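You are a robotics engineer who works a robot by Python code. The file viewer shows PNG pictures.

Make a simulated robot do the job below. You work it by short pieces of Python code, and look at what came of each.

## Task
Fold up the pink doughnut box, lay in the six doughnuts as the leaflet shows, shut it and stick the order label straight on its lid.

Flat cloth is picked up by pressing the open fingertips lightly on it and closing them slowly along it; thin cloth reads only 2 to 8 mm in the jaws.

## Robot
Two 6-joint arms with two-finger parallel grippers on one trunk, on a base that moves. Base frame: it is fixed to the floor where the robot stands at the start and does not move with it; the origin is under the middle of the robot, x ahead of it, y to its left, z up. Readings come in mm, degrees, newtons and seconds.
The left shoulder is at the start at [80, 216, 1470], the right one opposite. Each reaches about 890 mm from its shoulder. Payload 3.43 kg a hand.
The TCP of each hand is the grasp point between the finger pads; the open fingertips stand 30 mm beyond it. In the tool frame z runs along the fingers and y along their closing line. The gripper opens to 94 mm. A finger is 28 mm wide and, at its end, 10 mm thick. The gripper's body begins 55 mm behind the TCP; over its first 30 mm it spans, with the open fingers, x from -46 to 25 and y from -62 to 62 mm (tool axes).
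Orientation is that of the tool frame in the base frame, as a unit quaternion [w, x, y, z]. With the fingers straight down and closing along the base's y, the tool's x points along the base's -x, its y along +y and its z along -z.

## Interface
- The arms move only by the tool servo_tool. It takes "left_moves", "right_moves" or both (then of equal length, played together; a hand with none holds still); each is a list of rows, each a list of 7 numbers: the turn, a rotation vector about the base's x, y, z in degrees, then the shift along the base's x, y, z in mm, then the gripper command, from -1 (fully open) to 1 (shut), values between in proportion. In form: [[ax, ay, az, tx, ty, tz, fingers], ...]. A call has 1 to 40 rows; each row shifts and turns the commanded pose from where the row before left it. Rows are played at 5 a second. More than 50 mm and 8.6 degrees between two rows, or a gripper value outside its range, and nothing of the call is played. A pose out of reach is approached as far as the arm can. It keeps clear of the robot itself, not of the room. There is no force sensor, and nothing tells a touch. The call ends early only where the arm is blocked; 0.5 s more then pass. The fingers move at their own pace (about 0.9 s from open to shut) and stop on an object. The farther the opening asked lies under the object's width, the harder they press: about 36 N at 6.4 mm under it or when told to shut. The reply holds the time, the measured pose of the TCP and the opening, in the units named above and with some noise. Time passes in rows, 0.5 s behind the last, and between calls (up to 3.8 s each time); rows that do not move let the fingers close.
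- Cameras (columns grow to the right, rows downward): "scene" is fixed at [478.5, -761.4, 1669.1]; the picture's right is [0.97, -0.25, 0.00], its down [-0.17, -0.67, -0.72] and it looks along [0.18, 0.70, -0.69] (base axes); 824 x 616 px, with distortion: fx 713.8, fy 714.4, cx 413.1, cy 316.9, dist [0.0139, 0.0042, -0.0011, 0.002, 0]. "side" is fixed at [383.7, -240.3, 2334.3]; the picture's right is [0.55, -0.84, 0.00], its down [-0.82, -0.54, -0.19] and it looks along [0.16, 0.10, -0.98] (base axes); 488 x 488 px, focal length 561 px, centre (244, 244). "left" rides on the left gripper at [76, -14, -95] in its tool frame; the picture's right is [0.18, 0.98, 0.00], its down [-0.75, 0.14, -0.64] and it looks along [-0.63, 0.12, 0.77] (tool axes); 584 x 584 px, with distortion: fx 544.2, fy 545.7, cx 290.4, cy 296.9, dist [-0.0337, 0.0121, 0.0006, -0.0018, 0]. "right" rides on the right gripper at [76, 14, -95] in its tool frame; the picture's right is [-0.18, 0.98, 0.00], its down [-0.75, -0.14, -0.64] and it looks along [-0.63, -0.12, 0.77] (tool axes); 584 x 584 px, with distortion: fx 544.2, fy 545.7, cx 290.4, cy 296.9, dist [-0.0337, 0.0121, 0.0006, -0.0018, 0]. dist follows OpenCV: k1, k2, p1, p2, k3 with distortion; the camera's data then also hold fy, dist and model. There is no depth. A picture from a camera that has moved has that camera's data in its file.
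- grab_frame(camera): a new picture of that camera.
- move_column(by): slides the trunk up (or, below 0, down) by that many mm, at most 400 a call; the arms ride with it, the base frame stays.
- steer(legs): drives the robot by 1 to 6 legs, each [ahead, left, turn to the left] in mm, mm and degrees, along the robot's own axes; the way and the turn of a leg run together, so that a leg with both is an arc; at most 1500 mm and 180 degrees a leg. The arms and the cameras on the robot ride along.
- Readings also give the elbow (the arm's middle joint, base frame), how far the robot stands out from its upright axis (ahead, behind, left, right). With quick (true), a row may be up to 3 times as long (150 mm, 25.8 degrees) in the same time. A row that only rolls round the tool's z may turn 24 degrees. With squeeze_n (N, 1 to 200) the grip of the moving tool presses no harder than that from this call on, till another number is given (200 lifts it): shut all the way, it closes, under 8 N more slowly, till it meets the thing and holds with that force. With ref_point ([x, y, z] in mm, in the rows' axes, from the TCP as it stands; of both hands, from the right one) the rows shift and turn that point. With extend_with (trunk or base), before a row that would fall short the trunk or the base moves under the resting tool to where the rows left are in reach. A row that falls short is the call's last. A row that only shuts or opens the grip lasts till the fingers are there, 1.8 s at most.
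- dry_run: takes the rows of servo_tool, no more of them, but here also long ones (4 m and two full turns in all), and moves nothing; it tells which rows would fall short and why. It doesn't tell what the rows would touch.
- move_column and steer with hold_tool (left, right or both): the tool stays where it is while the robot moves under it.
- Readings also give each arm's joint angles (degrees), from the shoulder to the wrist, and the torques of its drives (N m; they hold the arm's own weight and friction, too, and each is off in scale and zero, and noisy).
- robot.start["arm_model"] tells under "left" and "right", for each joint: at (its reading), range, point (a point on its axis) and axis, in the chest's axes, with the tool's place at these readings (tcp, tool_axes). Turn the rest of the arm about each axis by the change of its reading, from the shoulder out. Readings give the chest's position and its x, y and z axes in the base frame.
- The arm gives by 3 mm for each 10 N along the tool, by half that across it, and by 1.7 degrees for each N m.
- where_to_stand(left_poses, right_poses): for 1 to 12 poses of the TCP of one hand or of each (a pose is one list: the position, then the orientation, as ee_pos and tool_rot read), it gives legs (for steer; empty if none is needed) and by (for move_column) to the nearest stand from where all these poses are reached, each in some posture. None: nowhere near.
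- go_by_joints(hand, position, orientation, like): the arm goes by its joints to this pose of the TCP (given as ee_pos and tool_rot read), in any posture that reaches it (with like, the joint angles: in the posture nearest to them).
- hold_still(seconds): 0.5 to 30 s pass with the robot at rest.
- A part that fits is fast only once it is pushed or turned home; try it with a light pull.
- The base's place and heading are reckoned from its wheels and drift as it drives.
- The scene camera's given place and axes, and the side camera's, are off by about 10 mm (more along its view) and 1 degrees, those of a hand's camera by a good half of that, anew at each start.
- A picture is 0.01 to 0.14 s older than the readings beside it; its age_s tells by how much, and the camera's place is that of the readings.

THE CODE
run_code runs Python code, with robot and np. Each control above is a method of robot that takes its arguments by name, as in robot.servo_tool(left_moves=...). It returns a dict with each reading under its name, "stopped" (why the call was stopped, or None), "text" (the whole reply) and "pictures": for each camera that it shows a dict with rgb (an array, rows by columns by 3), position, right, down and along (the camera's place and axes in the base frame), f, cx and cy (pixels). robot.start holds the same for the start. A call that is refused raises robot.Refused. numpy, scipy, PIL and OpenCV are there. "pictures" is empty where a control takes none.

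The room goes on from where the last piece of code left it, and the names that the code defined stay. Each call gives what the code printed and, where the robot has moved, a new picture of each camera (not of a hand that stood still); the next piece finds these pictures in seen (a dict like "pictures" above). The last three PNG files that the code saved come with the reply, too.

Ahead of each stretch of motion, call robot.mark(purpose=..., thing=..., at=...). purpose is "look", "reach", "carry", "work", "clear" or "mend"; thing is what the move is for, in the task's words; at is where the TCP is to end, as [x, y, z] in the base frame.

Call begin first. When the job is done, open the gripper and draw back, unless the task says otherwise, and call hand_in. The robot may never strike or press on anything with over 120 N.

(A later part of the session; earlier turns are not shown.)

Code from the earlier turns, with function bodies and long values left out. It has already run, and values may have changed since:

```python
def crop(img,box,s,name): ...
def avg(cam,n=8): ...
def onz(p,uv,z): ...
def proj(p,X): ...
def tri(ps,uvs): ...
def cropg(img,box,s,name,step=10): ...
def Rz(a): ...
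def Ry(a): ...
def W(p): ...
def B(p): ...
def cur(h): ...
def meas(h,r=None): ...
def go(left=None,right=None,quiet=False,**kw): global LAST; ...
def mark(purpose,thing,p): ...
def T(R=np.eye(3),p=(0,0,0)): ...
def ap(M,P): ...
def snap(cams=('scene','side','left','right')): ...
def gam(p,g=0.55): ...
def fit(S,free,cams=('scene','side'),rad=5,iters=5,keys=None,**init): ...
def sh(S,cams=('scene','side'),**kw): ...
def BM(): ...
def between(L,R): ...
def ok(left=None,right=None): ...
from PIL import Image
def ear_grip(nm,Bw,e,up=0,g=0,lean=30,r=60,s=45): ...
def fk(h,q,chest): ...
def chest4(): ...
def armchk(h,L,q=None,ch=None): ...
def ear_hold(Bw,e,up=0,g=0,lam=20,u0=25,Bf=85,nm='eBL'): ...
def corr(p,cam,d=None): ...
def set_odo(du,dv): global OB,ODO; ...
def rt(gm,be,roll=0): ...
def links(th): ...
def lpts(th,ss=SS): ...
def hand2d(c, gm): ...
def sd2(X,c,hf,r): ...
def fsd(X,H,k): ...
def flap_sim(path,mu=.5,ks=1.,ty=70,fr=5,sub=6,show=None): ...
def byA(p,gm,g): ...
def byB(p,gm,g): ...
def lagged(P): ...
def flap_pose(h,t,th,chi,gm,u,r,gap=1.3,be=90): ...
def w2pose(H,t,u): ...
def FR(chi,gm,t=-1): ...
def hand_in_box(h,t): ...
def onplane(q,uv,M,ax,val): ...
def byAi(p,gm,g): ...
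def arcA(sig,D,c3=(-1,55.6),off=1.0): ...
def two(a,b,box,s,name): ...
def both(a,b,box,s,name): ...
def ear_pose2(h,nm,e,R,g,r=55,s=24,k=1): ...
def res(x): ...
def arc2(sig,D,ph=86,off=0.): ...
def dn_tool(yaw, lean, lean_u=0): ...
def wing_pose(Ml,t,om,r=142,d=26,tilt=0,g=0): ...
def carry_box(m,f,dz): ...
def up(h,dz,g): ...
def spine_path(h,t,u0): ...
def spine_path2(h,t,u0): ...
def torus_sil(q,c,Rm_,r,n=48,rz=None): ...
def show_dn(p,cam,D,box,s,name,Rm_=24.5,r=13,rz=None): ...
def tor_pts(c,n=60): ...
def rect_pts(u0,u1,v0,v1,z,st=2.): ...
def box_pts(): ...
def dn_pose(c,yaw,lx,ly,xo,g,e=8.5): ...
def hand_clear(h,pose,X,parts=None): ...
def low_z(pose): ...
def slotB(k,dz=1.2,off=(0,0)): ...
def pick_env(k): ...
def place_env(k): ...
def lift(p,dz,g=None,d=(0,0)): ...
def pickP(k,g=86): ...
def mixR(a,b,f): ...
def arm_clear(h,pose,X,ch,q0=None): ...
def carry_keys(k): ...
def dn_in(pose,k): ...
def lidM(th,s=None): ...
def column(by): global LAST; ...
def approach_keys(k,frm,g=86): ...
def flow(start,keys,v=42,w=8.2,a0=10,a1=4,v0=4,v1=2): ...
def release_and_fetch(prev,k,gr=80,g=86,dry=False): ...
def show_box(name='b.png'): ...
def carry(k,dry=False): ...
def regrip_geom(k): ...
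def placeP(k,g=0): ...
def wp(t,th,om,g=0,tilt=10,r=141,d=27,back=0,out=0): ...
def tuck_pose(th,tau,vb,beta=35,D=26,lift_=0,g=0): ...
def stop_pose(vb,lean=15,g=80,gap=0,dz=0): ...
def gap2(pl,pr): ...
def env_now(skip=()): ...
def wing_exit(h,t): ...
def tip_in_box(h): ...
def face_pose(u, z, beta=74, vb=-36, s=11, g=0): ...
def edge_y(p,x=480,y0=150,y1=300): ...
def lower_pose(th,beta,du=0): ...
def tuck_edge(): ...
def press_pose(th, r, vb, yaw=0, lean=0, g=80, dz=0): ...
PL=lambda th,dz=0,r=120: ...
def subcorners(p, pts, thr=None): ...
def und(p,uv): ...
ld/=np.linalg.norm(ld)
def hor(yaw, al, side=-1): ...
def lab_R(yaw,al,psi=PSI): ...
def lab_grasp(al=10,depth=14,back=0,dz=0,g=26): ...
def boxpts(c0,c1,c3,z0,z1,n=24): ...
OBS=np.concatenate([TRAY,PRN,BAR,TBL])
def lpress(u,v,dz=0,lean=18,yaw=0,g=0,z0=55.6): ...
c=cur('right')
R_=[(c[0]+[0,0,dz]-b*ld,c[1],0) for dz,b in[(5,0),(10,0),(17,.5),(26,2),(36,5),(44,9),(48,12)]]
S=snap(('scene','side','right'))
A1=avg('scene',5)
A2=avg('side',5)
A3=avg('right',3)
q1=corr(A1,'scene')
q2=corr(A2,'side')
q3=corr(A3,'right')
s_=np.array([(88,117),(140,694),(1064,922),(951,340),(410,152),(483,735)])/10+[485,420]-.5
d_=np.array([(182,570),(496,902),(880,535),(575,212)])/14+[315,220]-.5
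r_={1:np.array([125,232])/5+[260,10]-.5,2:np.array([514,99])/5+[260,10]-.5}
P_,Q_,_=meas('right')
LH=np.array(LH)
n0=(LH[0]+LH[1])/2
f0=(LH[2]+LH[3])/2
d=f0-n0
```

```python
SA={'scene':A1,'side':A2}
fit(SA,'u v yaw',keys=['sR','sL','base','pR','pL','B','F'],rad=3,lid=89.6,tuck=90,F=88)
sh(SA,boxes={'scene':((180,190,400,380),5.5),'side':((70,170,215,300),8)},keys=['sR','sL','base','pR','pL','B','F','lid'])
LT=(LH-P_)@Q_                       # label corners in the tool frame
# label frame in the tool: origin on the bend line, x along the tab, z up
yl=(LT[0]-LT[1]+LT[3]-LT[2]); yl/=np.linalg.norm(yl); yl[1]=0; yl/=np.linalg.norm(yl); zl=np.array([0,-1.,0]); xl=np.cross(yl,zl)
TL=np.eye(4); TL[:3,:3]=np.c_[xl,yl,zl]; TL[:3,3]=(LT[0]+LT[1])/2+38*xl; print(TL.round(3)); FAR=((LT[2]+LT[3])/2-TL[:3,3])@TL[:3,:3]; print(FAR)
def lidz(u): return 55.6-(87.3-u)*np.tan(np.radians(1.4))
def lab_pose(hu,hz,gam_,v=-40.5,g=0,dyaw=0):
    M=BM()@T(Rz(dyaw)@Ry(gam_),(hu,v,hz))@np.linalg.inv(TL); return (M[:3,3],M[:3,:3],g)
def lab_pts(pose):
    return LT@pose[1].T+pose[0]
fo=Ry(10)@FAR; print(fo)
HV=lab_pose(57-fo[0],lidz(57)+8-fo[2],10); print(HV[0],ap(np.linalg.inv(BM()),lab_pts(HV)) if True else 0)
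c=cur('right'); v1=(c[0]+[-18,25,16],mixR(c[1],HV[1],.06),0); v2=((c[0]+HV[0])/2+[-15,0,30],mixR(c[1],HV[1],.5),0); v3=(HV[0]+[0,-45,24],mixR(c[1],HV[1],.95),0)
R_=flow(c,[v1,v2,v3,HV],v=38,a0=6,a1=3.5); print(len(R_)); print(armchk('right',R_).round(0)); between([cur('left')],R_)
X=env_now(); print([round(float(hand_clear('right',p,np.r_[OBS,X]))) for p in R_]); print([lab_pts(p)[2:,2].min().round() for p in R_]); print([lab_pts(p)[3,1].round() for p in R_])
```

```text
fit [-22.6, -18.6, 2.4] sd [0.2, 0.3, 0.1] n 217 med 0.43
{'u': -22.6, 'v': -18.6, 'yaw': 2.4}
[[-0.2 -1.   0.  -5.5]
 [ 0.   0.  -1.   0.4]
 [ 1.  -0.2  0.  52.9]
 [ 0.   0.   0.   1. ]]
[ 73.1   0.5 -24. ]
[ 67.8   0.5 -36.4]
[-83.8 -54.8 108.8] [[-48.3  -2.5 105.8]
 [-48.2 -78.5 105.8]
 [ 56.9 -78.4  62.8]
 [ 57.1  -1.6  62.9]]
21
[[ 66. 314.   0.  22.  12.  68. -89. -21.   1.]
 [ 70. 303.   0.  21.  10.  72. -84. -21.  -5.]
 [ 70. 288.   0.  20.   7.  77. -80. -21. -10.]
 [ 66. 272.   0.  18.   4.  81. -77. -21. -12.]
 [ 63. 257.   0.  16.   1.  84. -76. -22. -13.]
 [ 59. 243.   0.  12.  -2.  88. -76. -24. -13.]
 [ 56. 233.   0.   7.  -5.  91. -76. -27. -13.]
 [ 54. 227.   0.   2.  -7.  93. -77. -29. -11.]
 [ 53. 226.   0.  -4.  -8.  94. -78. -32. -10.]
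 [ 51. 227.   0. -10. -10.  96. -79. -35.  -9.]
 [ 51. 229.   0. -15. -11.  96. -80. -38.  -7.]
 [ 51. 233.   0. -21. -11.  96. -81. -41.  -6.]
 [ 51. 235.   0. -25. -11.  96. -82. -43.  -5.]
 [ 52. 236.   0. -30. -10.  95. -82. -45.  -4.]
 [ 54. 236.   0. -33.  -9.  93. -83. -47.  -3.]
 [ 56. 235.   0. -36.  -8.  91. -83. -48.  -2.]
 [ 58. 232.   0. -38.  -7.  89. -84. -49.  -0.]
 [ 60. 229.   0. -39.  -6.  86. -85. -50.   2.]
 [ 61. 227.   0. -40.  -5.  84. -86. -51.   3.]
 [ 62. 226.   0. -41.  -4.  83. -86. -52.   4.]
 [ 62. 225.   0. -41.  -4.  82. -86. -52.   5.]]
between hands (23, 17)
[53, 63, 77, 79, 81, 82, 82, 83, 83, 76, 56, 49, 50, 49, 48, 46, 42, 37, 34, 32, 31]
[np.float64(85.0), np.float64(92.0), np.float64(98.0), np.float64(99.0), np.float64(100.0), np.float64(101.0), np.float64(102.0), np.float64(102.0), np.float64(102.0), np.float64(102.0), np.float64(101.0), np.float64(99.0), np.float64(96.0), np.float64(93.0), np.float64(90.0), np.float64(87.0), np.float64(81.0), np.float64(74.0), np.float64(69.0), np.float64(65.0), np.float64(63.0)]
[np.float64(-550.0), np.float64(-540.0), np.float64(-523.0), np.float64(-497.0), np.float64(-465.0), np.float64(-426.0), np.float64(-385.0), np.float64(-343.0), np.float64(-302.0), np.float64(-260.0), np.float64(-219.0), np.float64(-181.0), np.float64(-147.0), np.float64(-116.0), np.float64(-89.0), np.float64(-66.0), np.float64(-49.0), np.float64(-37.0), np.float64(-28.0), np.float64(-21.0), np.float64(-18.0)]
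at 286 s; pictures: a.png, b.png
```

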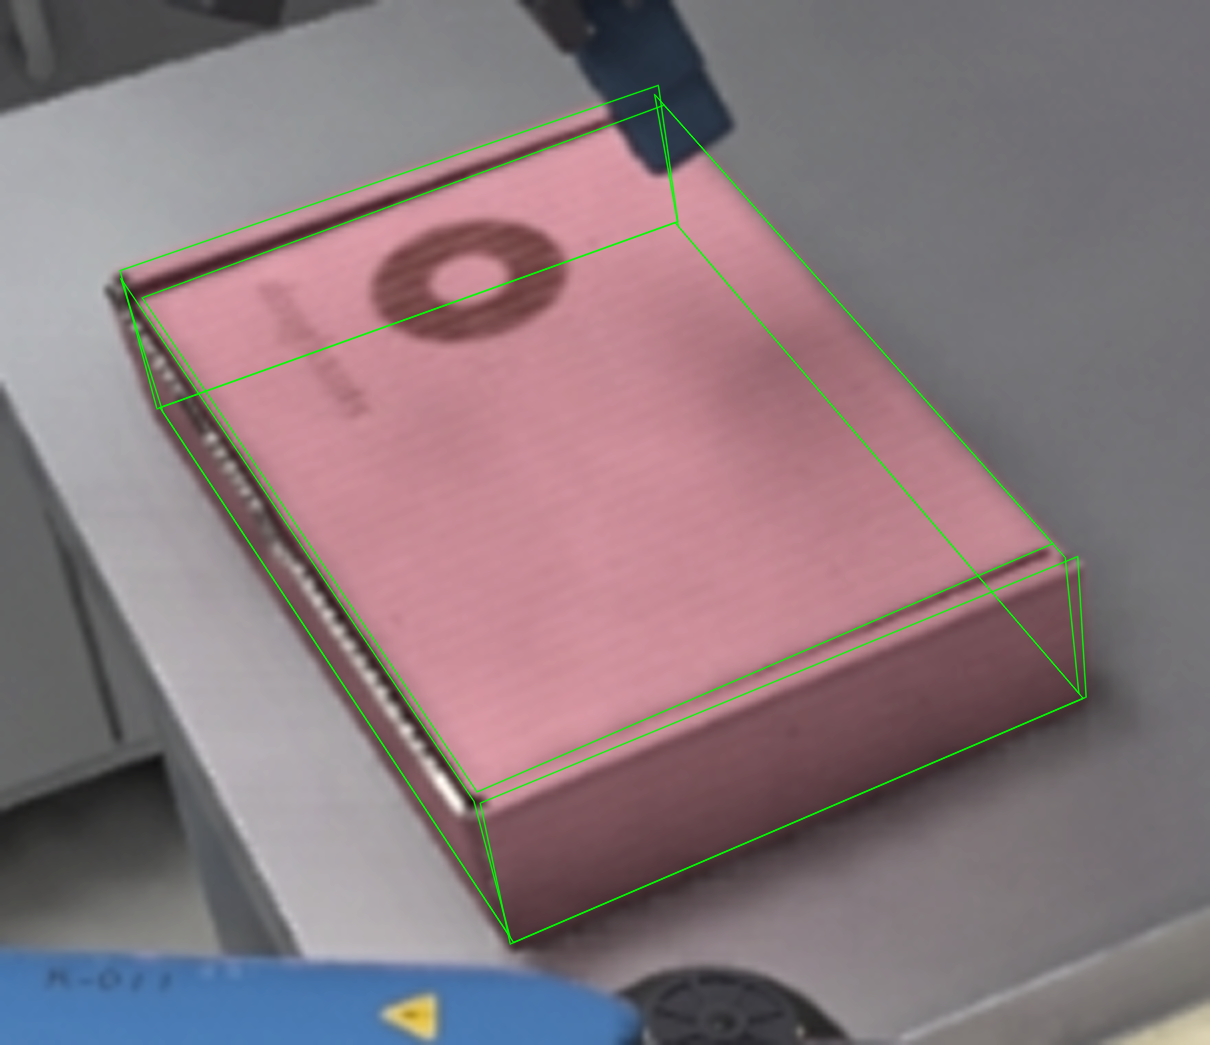

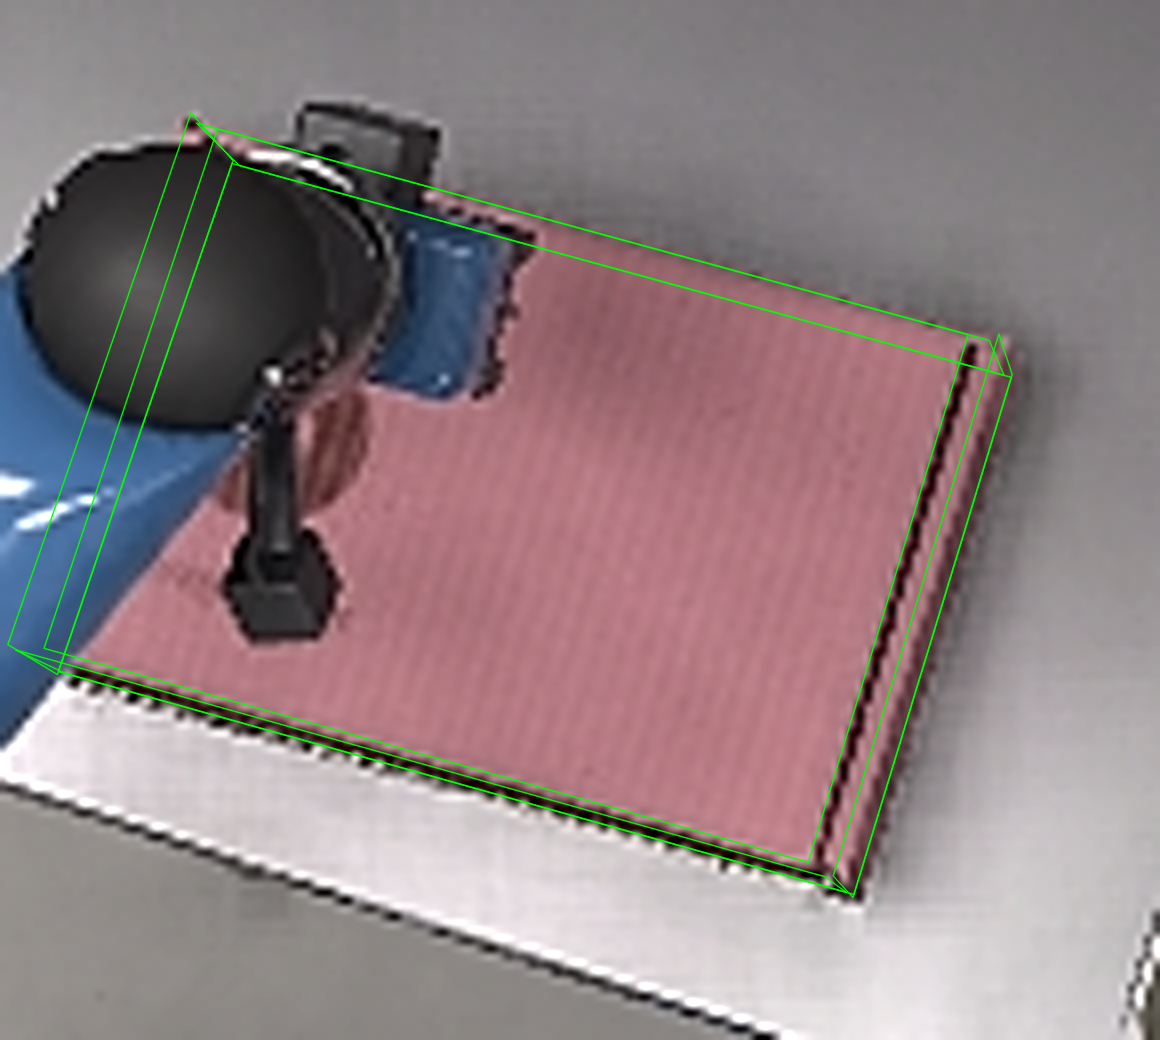

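```python
FL=lab_pose(57-76,lidz(-19)+.8,33)
X=env_now()
def tipgap(pose):
    P,Q,g=pose; pts=np.array([[x,g/2+y,z] for x in(-14,14) for y,z in((10,30),(17,8),(17.5,-55))]+[[x,53,-55] for x in(-25,25)])@Q.T+P; b=ap(np.linalg.inv(BM()),pts); return np.c_[b[:,0],b[:,2]-lidz(b[:,0])].round(1).T
for ga in(25,30,33,36): print(ga,tipgap(lab_pose(57-76,lidz(-19)+.8,ga)))
print(armchk('right',R_+[FL])[-1].round(0))
for yaw,lean in((-45,18),(-60,18),(-75,16),(-90,15),(-60,12)):
    Ls=[lpress(u,-40.5,0,lean,yaw,z0=lidz(u)) for u in(38,10)]
    print(yaw,lean,[round(gap2(l,FL)) for l in Ls],armchk('left',Ls).round(0).tolist())
```

```text
25 [[ -41.5  -63.8 -119.6  -47.4  -69.7 -125.5 -132.2 -142.8]
 [   1.2    4.5   31.3    4.1    7.4   34.2   -1.7    3.5]]
30 [[ -41.4  -63.4 -116.7  -47.   -69.1 -122.4 -132.3 -142.3]
 [   3.2    8.4   39.9    6.6   11.8   43.3    8.2   14.3]]
33 [[ -41.3  -63.  -114.7  -46.7  -68.5 -120.1 -131.9 -141.6]
 [   4.4   10.7   44.9    8.    14.3   48.6   14.1   20.7]]
36 [[ -41.1  -62.5 -112.4  -46.3  -67.8 -117.6 -131.2 -140.6]
 [   5.5   12.9   49.8    9.5   16.9   53.7   20.    27.1]]
[ 58. 223.   0. -38.  -2.  89. -53. -57. -29.]
-45 18 [19, 9] [[42.0, 310.0, 0.0, -24.0, 32.0, 58.0, 6.0, -73.0, -19.0], [39.0, 289.0, 0.0, -26.0, 27.0, 66.0, 5.0, -76.0, -17.0]]
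-60 18 [44, 22] [[41.0, 320.0, 0.0, -23.0, 34.0, 55.0, 11.0, -74.0, -36.0], [38.0, 298.0, 0.0, -24.0, 28.0, 64.0, 10.0, -77.0, -34.0]]
-75 16 [47, 25] [[39.0, 334.0, 0.0, -22.0, 37.0, 49.0, 13.0, -76.0, -52.0], [35.0, 310.0, 0.0, -23.0, 32.0, 59.0, 12.0, -80.0, -50.0]]
-90 15 [52, 24] [[37.0, 347.0, 0.0, -22.0, 41.0, 43.0, 14.0, -78.0, -68.0], [33.0, 321.0, 0.0, -23.0, 34.0, 54.0, 14.0, -82.0, -66.0]]
-60 12 [45, 21] [[39.0, 331.0, 0.0, -24.0, 38.0, 48.0, 7.0, -76.0, -35.0], [35.0, 307.0, 0.0, -25.0, 32.0, 58.0, 6.0, -80.0, -33.0]]
at 286 s; pictures: none, as the robot has not moved
```

```python
LP=lambda u,v=-40.5,dz=0,g=0: lpress(u,v,dz,14,-60,g=g,z0=lidz(u))
HOV2=LP(38,18,38)
L=[cur('left')]*3+flow(cur('left'),[HOV2],v=30,w=6,a0=6,a1=3.5)
between(L,R_); print(len(L))
if ok(left=L,right=R_):
    mark('carry','order label',HV[0]); go(left=L,right=R_)
    A1=avg('scene',5); A2=avg('side',5); A3=avg('right',2); A4=avg('left',2)
    cropg(gam(A1,1.0)['rgb'],(220,210,390,370),7,'a.png'); cropg(gam(A2,1.0)['rgb'],(100,180,210,295),10,'b.png')
    Image.fromarray(np.hstack([gam(A4)['rgb'],gam(A3)['rgb']])).resize((1752,876)).save('c.png')
```

```text
between hands (63, 20)
19
left at [ 17.5  -5.1 124.5] err [-0.5 -0.7 -0.4] rot err [0.3 0.  0.1] g 0.1 q [-18.2, 31.0, 0.0, 67.2, 8.6, -87.4, -38.9] tq [-0.05, 18.84, -1.06, 6.46, 0.12, 0.23, -0.1]
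right at [-85.  -54.8 109.6] err [-1.2 -0.1  0.8] rot err [0.1 0.2 0.1] g 0.2 q [-41.6, -3.7, 0.0, 82.4, -86.3, -51.8, 4.3] tq [-0.95, 7.68, -0.21, 6.22, -0.75, 0.01, 0.05]
t 291.0 chest [-65.6, 10.7, 1486.0] stopped None
at 291 s; pictures: scene, right, left, side, a.png, b.png, c.png
```

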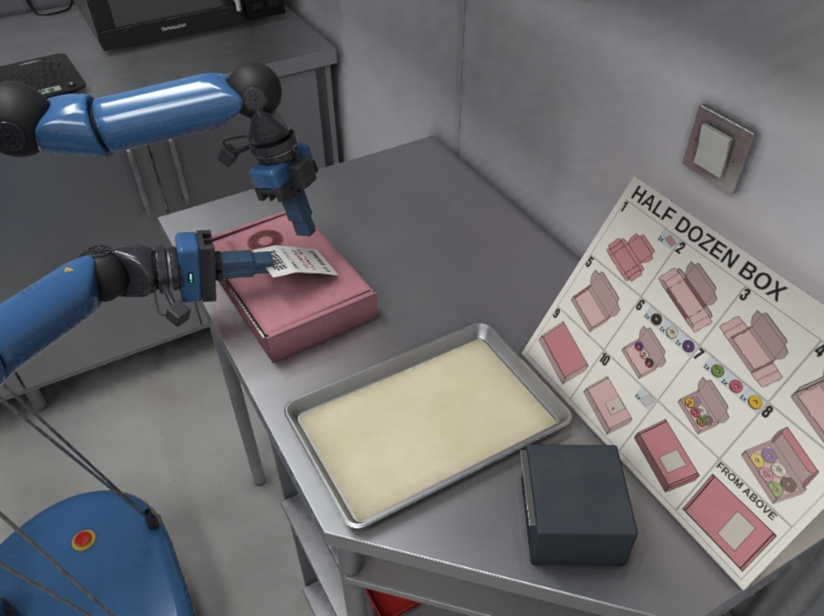

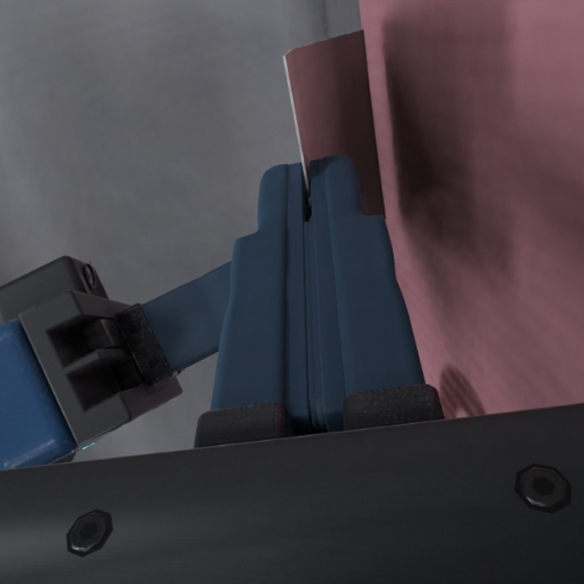

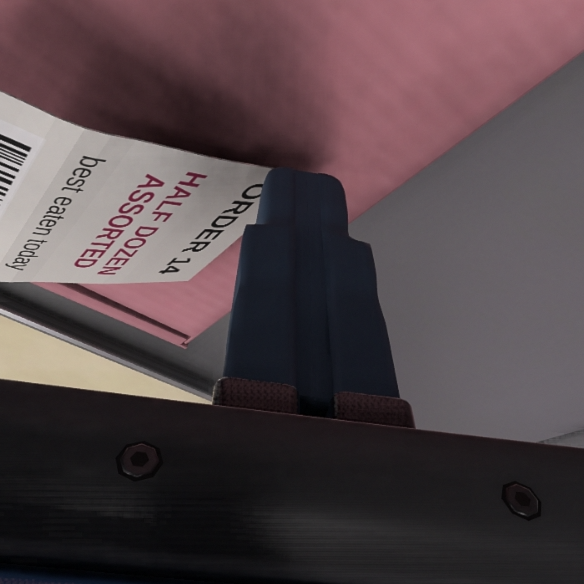

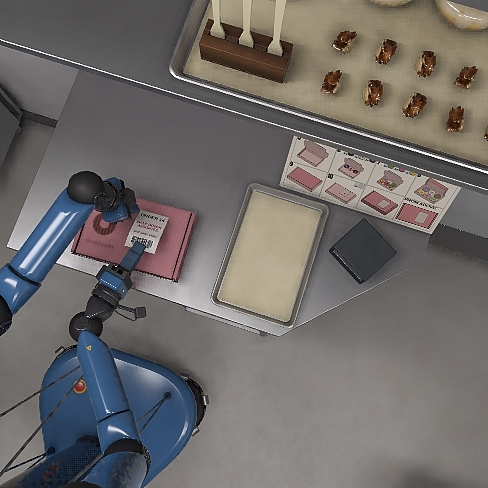

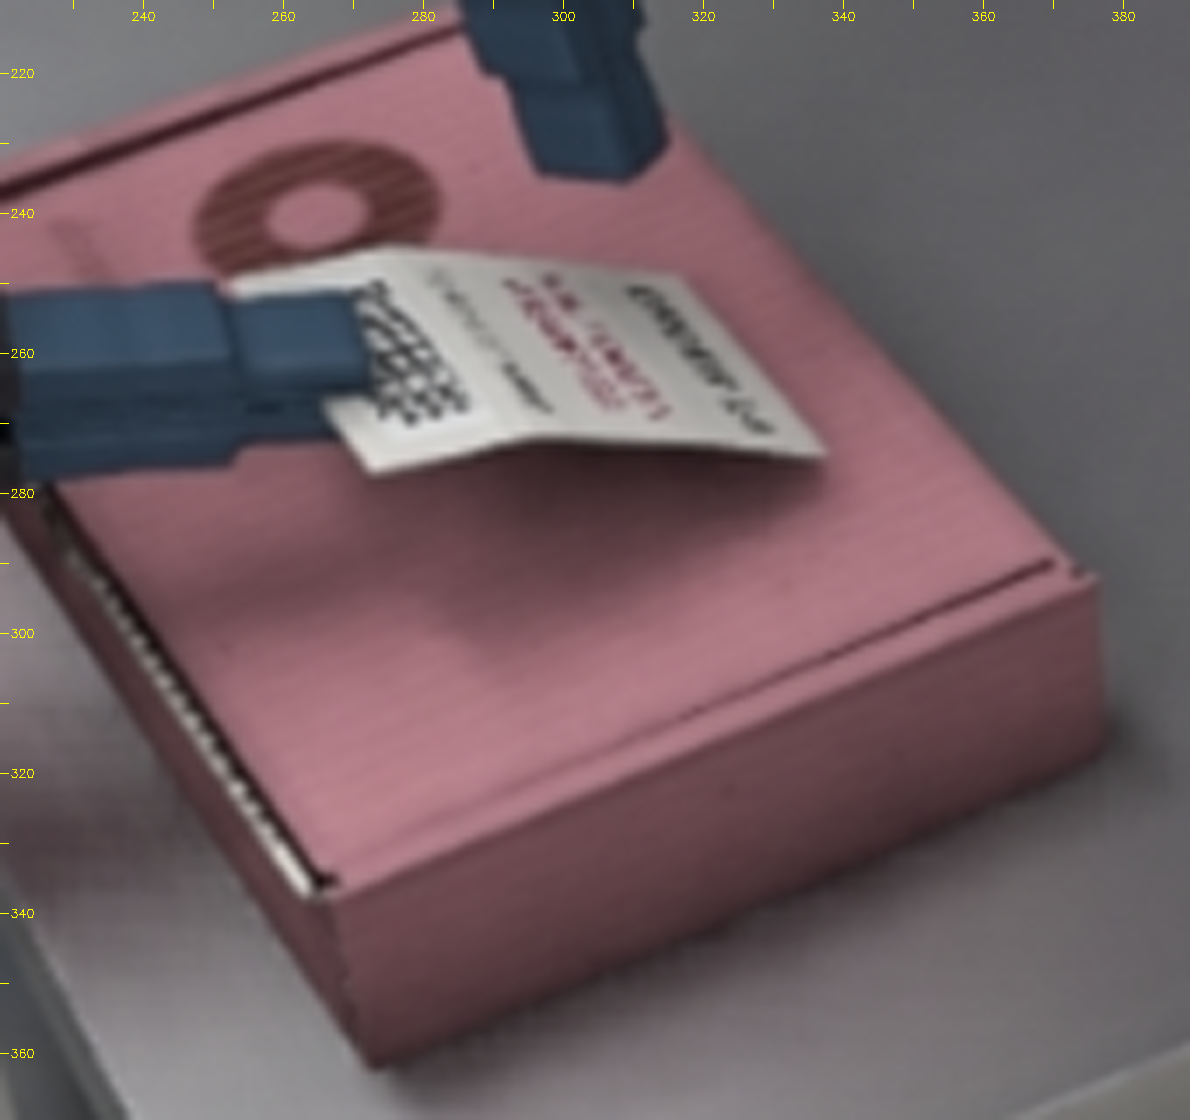

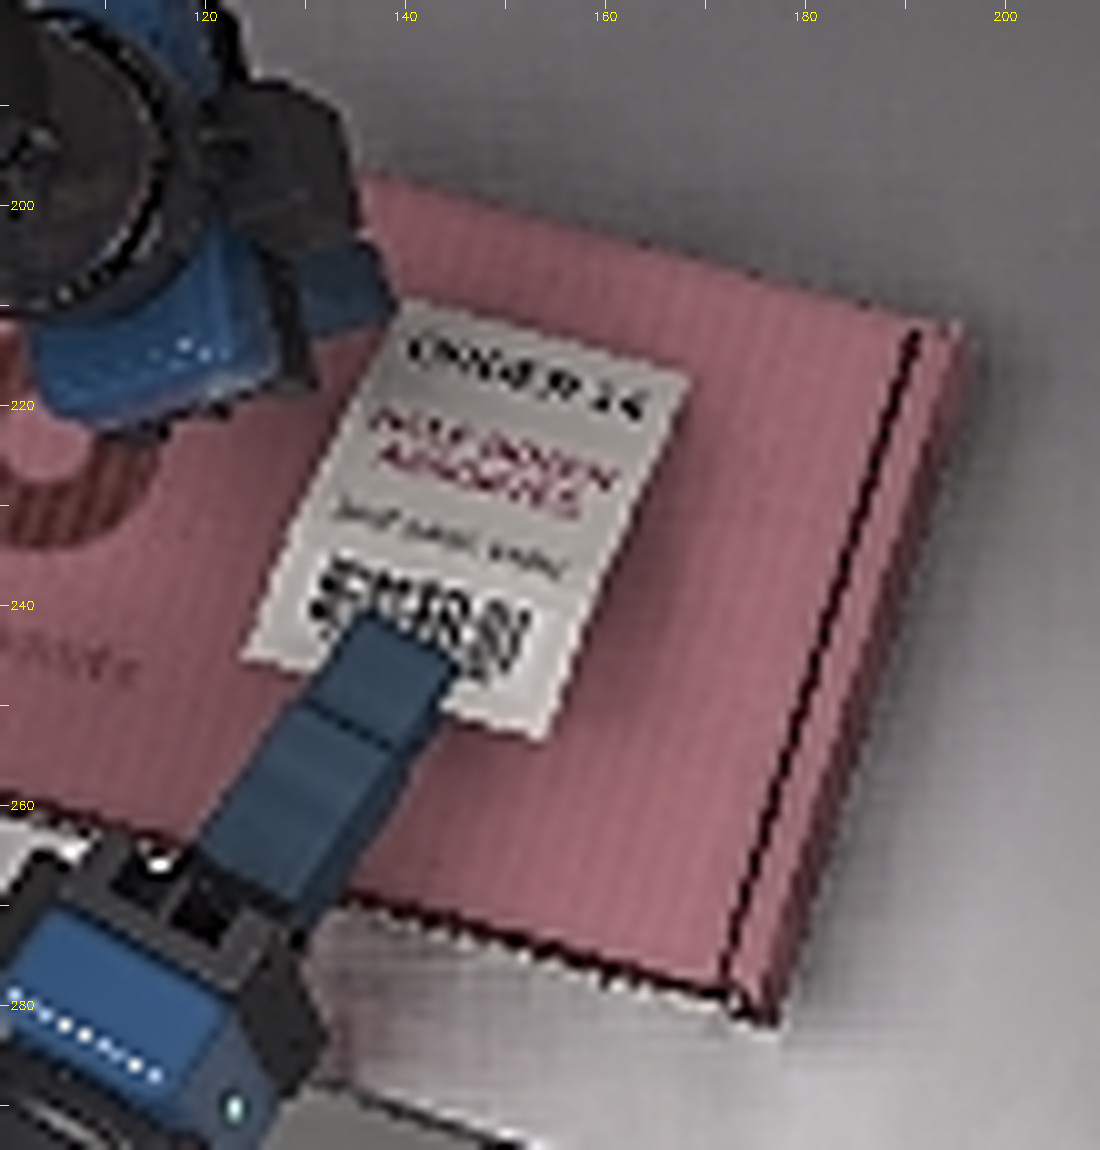

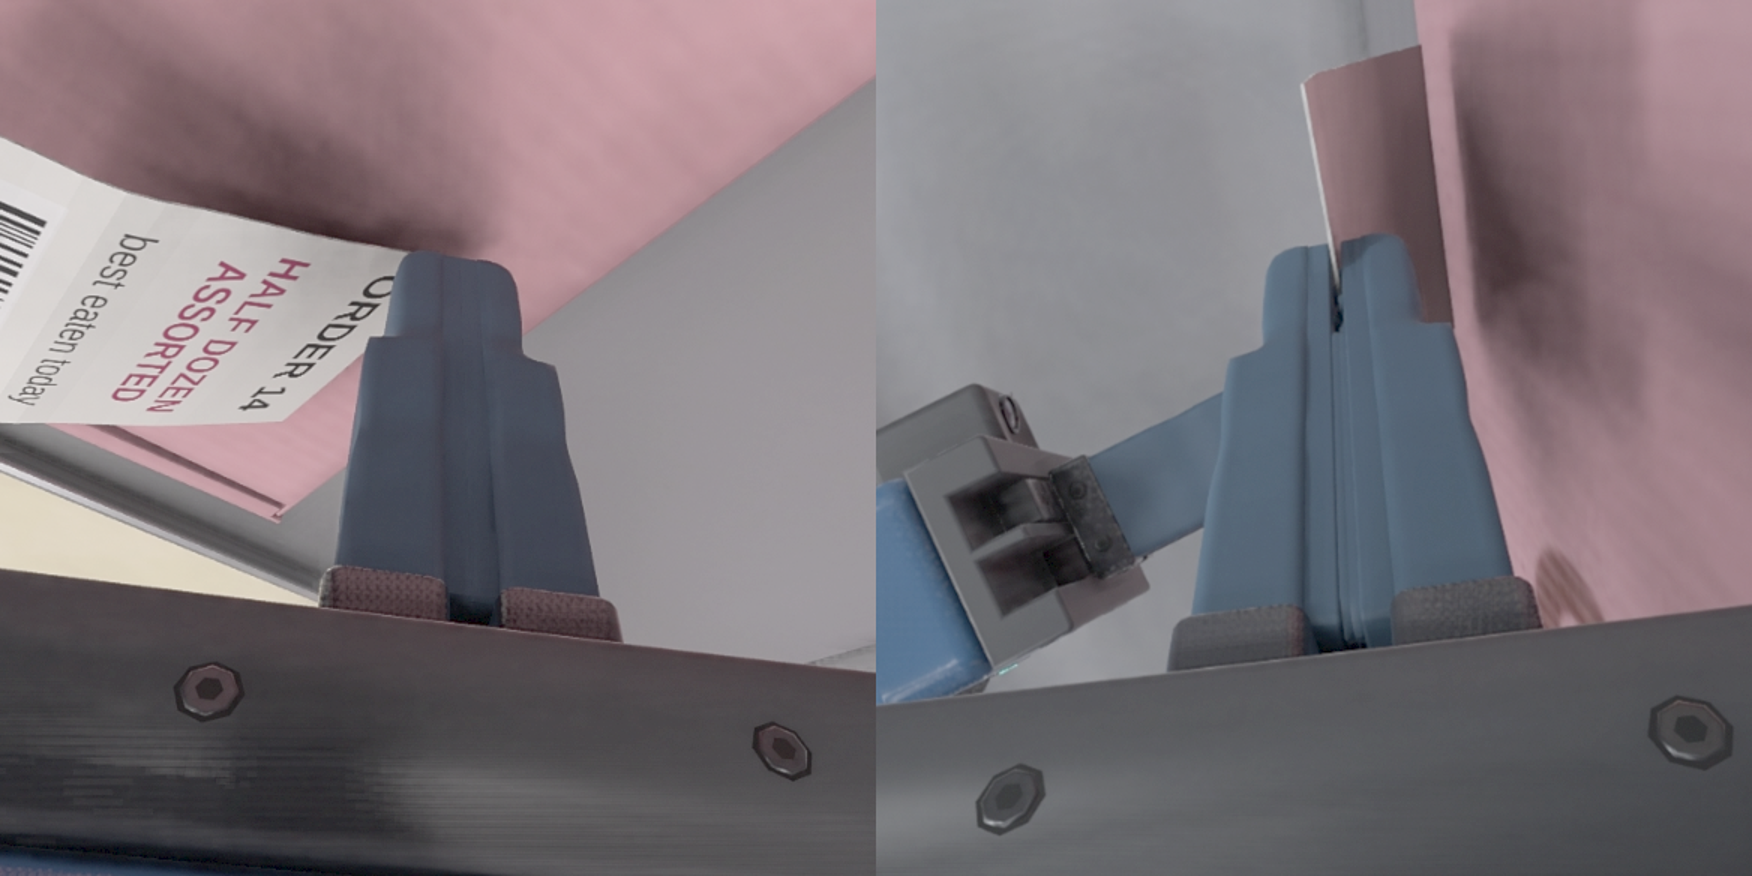

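```python
from scipy.ndimage import map_coordinates
def edgeline(p,a,b,w=2.5,chan=None,n=50):
    rgb=p['rgb'].astype(float); g=rgb[...,1] if chan=='g' else (rgb[...,0]-rgb[...,1] if chan=='rg' else rgb.mean(2))
    a=np.array(a,float); b=np.array(b,float); d=(b-a)/np.linalg.norm(b-a); nn=np.array([-d[1],d[0]]); E=[]
    for t in np.linspace(0,1,n):
        o=a+(b-a)*t; s=np.arange(-w,w+.01,.1); pr=map_coordinates(g,[o[1]+s*nn[1],o[0]+s*nn[0]],order=3); gr=np.abs(np.gradient(pr)); ww=np.maximum(gr-.5*gr.max(),0); E.append(o+nn*(s*ww).sum()/ww.sum())
    return np.array(E)
def edge_box(p,cam,A,Bb,w=2.5,chan='g',nm=''):
    # edge from box point A to Bb (same height), measured on that height
    q=corr(p,cam); uv=proj(q,W(ap(BM(),np.array([A,Bb],float)))); E=edgeline(p,uv[0],uv[1],w,chan)
    X=ap(np.linalg.inv(BM()),B(onz(q,E,880+A[2]))); i=0 if abs(A[0]-Bb[0])<abs(A[1]-Bb[1]) else 1
    k=np.polyfit(X[:,1-i],X[:,i],1); r=X[:,i]-np.polyval(k,X[:,1-i]); gd=np.abs(r)<2*r.std(); k=np.polyfit(X[gd,1-i],X[gd,i],1)
    print(cam,nm,'uv'[i],'=',round(X[gd,i].mean(),1),'yaw',round(np.degrees(np.arctan(k[0]))*(-1 if i==0 else 1),2),'sd',round(r[gd].std(),2))
q1=corr(A1,'scene'); q2=corr(A2,'side'); q3=corr(A3,'right'); q4=corr(A4,'left'); Mi=np.linalg.inv(BM())
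print('pred',ap(Mi,lab_pts(meas('right'))))
for nm,ps,uv in[('near R',[q1,q2],[np.array((372,477))/7+[220,210]-.5,np.array((543,742))/10+[100,180]-.5]),('far R',[q1,q2,q4],[np.array((828,458))/7+[220,210]-.5,np.array((694,376))/10+[100,180]-.5,np.array((284,421))/1.5-.17]),('far L',[q1,q2],[np.array((680,275))/7+[220,210]-.5,np.array((404,296))/10+[100,180]-.5])]:
    X3,e=tri(ps,uv); print(nm,ap(Mi,B(X3)),np.round(e,1))
edge_box(A1,'scene',(56,-74,63),(56,-6,63),nm='label far'); edge_box(A2,'side',(56,-74,63),(56,-8,63),nm='label far',w=2); edge_box(A4,'left',(56,-76,63),(56,-38,63),w=8,nm='label far')
edge_box(A1,'scene',(88,-120,55.6),(88,30,55.6),chan='rg',nm='hinge',w=3); edge_box(A2,'side',(88,-120,55.6),(88,10,55.6),chan='rg',nm='hinge',w=2); edge_box(A4,'left',(88,5,55.6),(88,75,55.6),w=9,chan='rg',nm='hinge')
edge_box(A2,'side',(-85,-135.5,1),(85,-135.5,1),chan='g',nm='right foot',w=1.6); edge_box(A1,'scene',(-85,-135.5,0),(85,-135.5,0),chan='rg',nm='right foot',w=3)
```

```text
pred [[-49.6  -2.5 106.7]
 [-49.3 -78.5 106.5]
 [ 55.6 -78.1  63.1]
 [ 55.6  -1.4  63.4]]
near R [-48.4 -78.6 104.4] [0.4 0.4]
far R [ 56.1 -78.6  62.3] [0.7 0.4 0.3]
far L [56.6 -2.2 62.6] [0.2 0.2]
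scene label far u = 56.1 yaw -0.03 sd 0.16
side label far u = 56.0 yaw -0.14 sd 0.47
left label far u = 55.6 yaw 0.12 sd 0.12
scene hinge u = 86.7 yaw 0.37 sd 0.1
side hinge u = 86.8 yaw 0.23 sd 0.17
code207:7: RuntimeWarning: invalid value encountered in divide
  o=a+(b-a)*t; s=np.arange(-w,w+.01,.1); pr=map_coordinates(g,[o[1]+s*nn[1],o[0]+s*nn[0]],order=3); gr=np.abs(np.gradient(pr)); ww=np.maximum(gr-.5*gr.max(),0); E.append(o+nn*(s*ww).sum()/ww.sum())
Traceback (most recent call last):
  File "code207", line 20, in <module>
    edge_box(A1,'scene',(88,-120,55.6),(88,30,55.6),chan='rg',nm='hinge',w=3); edge_box(A2,'side',(88,-120,55.6),(88,10,55.6),chan='rg',nm='hinge',w=2); edge_box(A4,'left',(88,5,55.6),(88,75,55.6),w=9,chan='rg',nm='hinge')
                                                                                                                                                         ~~~~~~~~^^^^^^^^^^^^^^^^^^^^^^^^^^^^^^^^^^^^^^^^^^^^^^^^^^^^^^^^^^^^^
  File "code207", line 13, in edge_box
    k=np.polyfit(X[:,1-i],X[:,i],1); r=X[:,i]-np.polyval(k,X[:,1-i]); gd=np.abs(r)<2*r.std(); k=np.polyfit(X[gd,1-i],X[gd,i],1)
numpy.linalg.LinAlgError: SVD did not converge in Linear Least Squares
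at 291 s; pictures: none, as the robot has not moved
```

```python
Fu=57.3; Fz=lidz(57)+.2; Lm=76.5; DY=.25
def laypose(ph,ga,dz=0,g=0): return lab_pose(Fu-Lm*np.cos(np.radians(ph)),Fz+Lm*np.sin(np.radians(ph))+dz,ga,v=-40.7,dyaw=DY,g=g)
ph0=np.degrees(np.arctan2(-fo[2],fo[0])); print(ph0)
R_=[laypose(ph0,10,5.5),laypose(ph0,10,2.5),laypose(ph0,10,0)]
for f in(.07,.17,.29,.42,.55,.68,.79,.88,.95,1): R_.append(laypose(ph0+(-1.4-ph0)*f,10+24.5*f))
print([tipgap(p)[1].min() for p in R_]); between([cur('left')],R_); print(armchk('right',R_)[:,0].min())
mark('carry','order label, laid on the lid',R_[-1][0]); go(right=R_)
A1=avg('scene',4); A2=avg('side',4); A3=avg('right',1); A4=avg('left',1)
cropg(gam(A1,1.0)['rgb'],(220,210,390,370),7,'a.png'); cropg(gam(A2,1.0)['rgb'],(100,180,210,295),10,'b.png')
Image.fromarray(np.hstack([gam(A4)['rgb'],gam(A3)['rgb']])).resize((1752,876)).save('c.png')
```

```text
28.211830195761006
[np.float64(11.8), np.float64(8.8), np.float64(6.3), np.float64(7.1), np.float64(8.3), np.float64(9.6), np.float64(11.0), np.float64(12.4), np.float64(13.6), np.float64(10.6), np.float64(7.9), np.float64(5.8), np.float64(4.3)]
between hands (54, 12)
57.214374086803375
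left at [ 17.6  -5.2 124.5] err [-0.4 -0.8 -0.4] rot err [0.3 0.  0.1] g 0.1 q [-18.2, 31.0, 0.0, 67.2, 8.6, -87.4, -38.9] tq [-0.06, 19.29, -0.96, 6.37, 0.08, 0.23, -0.13]
right at [-84.  -55.8  83.4] err [-0.5 -0.7  0. ] rot err [-0.3  0.2 -0. ] g 0.2 q [-38.1, -1.7, 0.0, 90.1, -50.5, -57.8, -31.6] tq [-0.51, 8.19, -0.15, 6.32, -0.7, 0.33, 0.01]
t 294.0 chest [-65.5, 10.6, 1486.0] stopped None
at 294 s; pictures: scene, right, side, a.png, b.png, c.png
```

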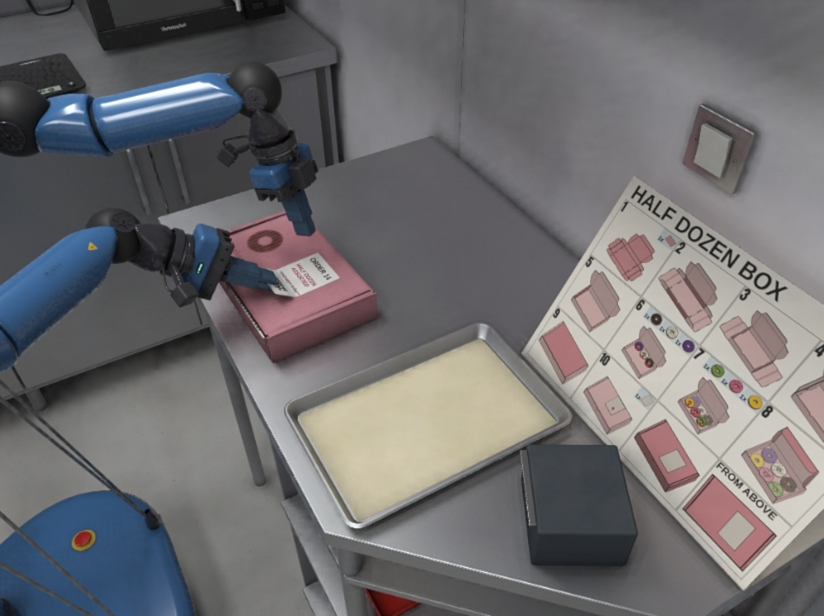

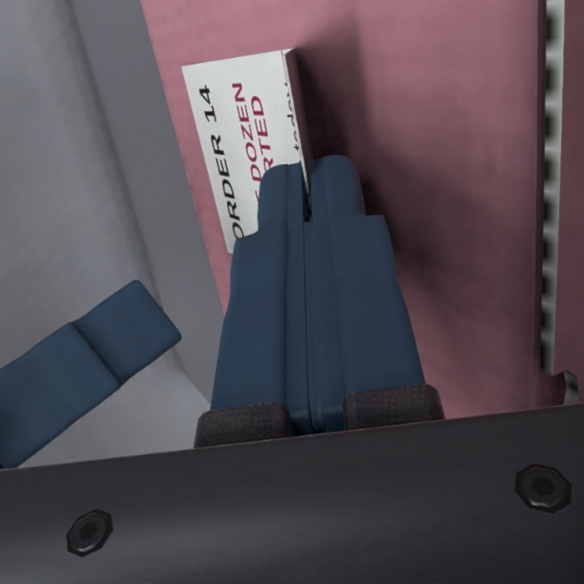

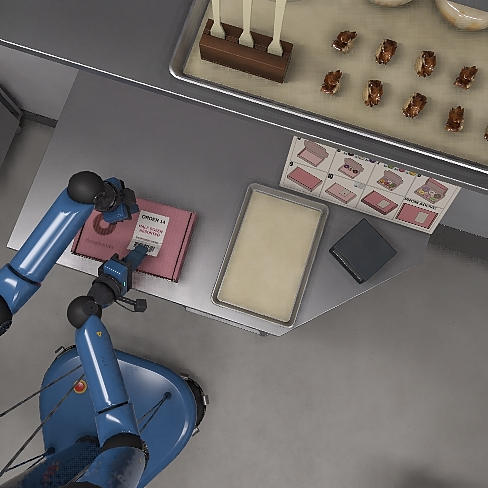

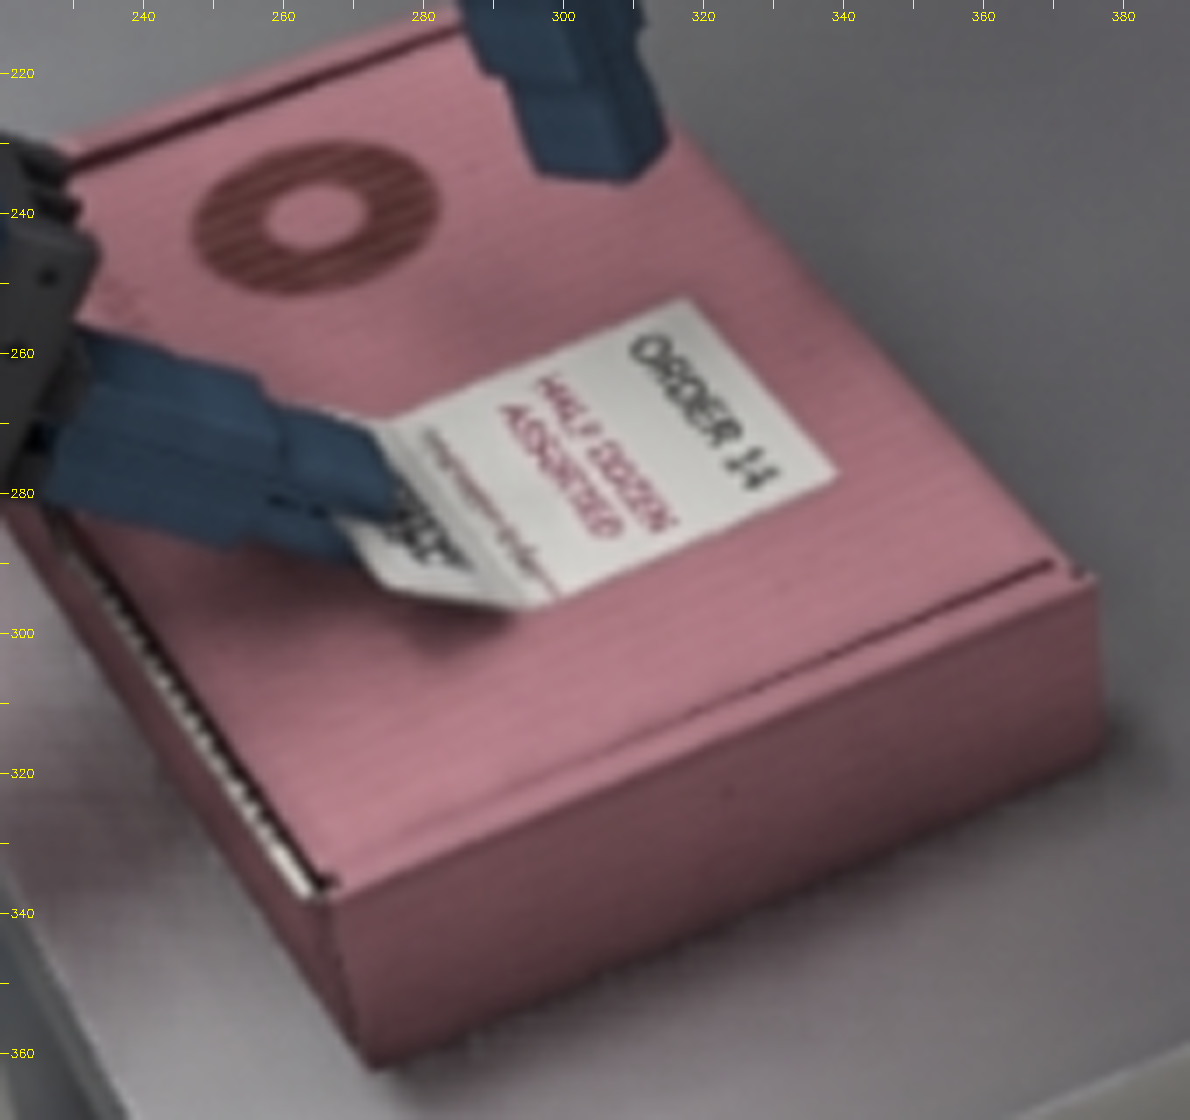

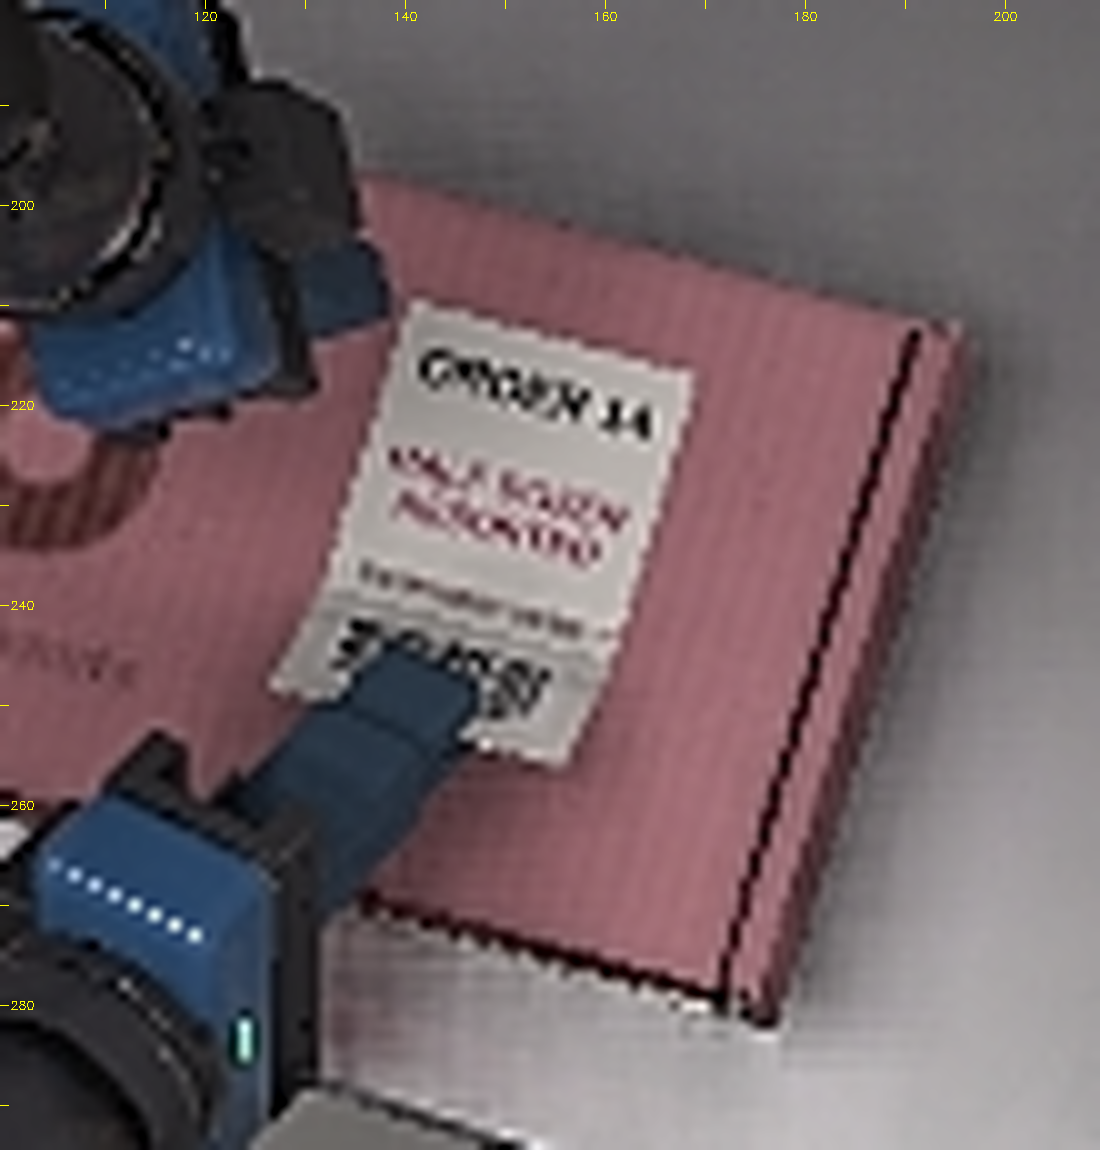

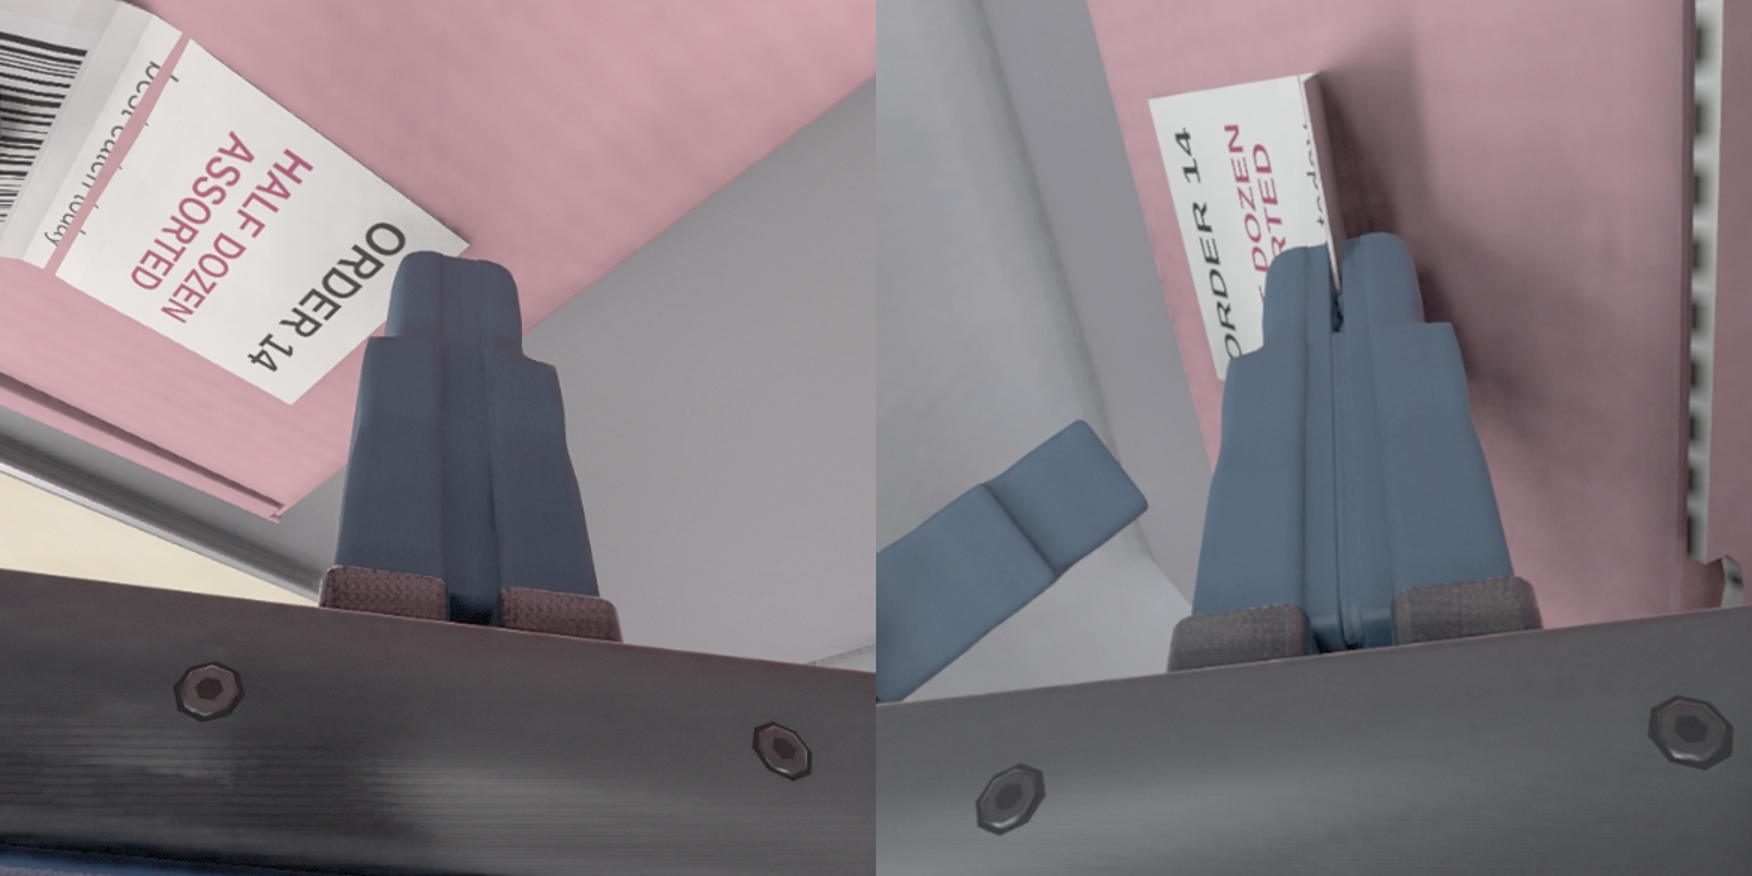

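```python
def chk_label(pics,near=-10):
    for cam,p,w in pics:
        for nm,a,b in[('far',(57,-74,55.3),(57,-7,55.3)),('right',(near,-78.7,54.5),(52,-78.7,54.5)),('left',(near,-2.5,54.5),(52,-2.5,54.5))]:
            if cam=='left' and nm=='far': b=(57,-45,55.3)
            try: edge_box(p,cam,a,b,w=w,nm=nm)
            except Exception as e: print(cam,nm,'--')
chk_label([('scene',A1,2.5),('side',A2,2),('left',A4,8)],near=-5)
edge_box(A1,'scene',(88,-120,55.6),(88,10,55.6),chan='rg',nm='hinge',w=3); edge_box(A2,'side',(88,-120,55.6),(88,10,55.6),chan='rg',nm='hinge',w=2)
q4=corr(A4,'left'); E=edgeline(A4,np.array((560,308))/1.5,np.array((860,90))/1.5,6,'rg'); X=ap(Mi,B(onz(q4,E,880+55.3))); k=np.polyfit(X[:,1],X[:,0],1); print('left cam hinge',X.mean(0),-np.degrees(np.arctan(k[0])))
```

```text
scene far u = 58.0 yaw 0.45 sd 0.07
scene right v = -78.8 yaw 2.54 sd 0.19
scene left v = -2.7 yaw 2.15 sd 0.4
side far u = 57.6 yaw 0.32 sd 0.46
side right v = -78.7 yaw 0.61 sd 0.36
side left v = -2.6 yaw 0.6 sd 0.44
left far u = 57.5 yaw 0.69 sd 0.05
left right v = -79.0 yaw -2.04 sd 0.09
left left v = -3.6 yaw -0.63 sd 0.05
scene hinge u = 86.5 yaw 0.3 sd 0.11
side hinge u = 86.6 yaw 0.25 sd 0.15
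left cam hinge [84.8 37.5 55.3] 0.6331330211218713
at 294 s; pictures: none, as the robot has not moved
```

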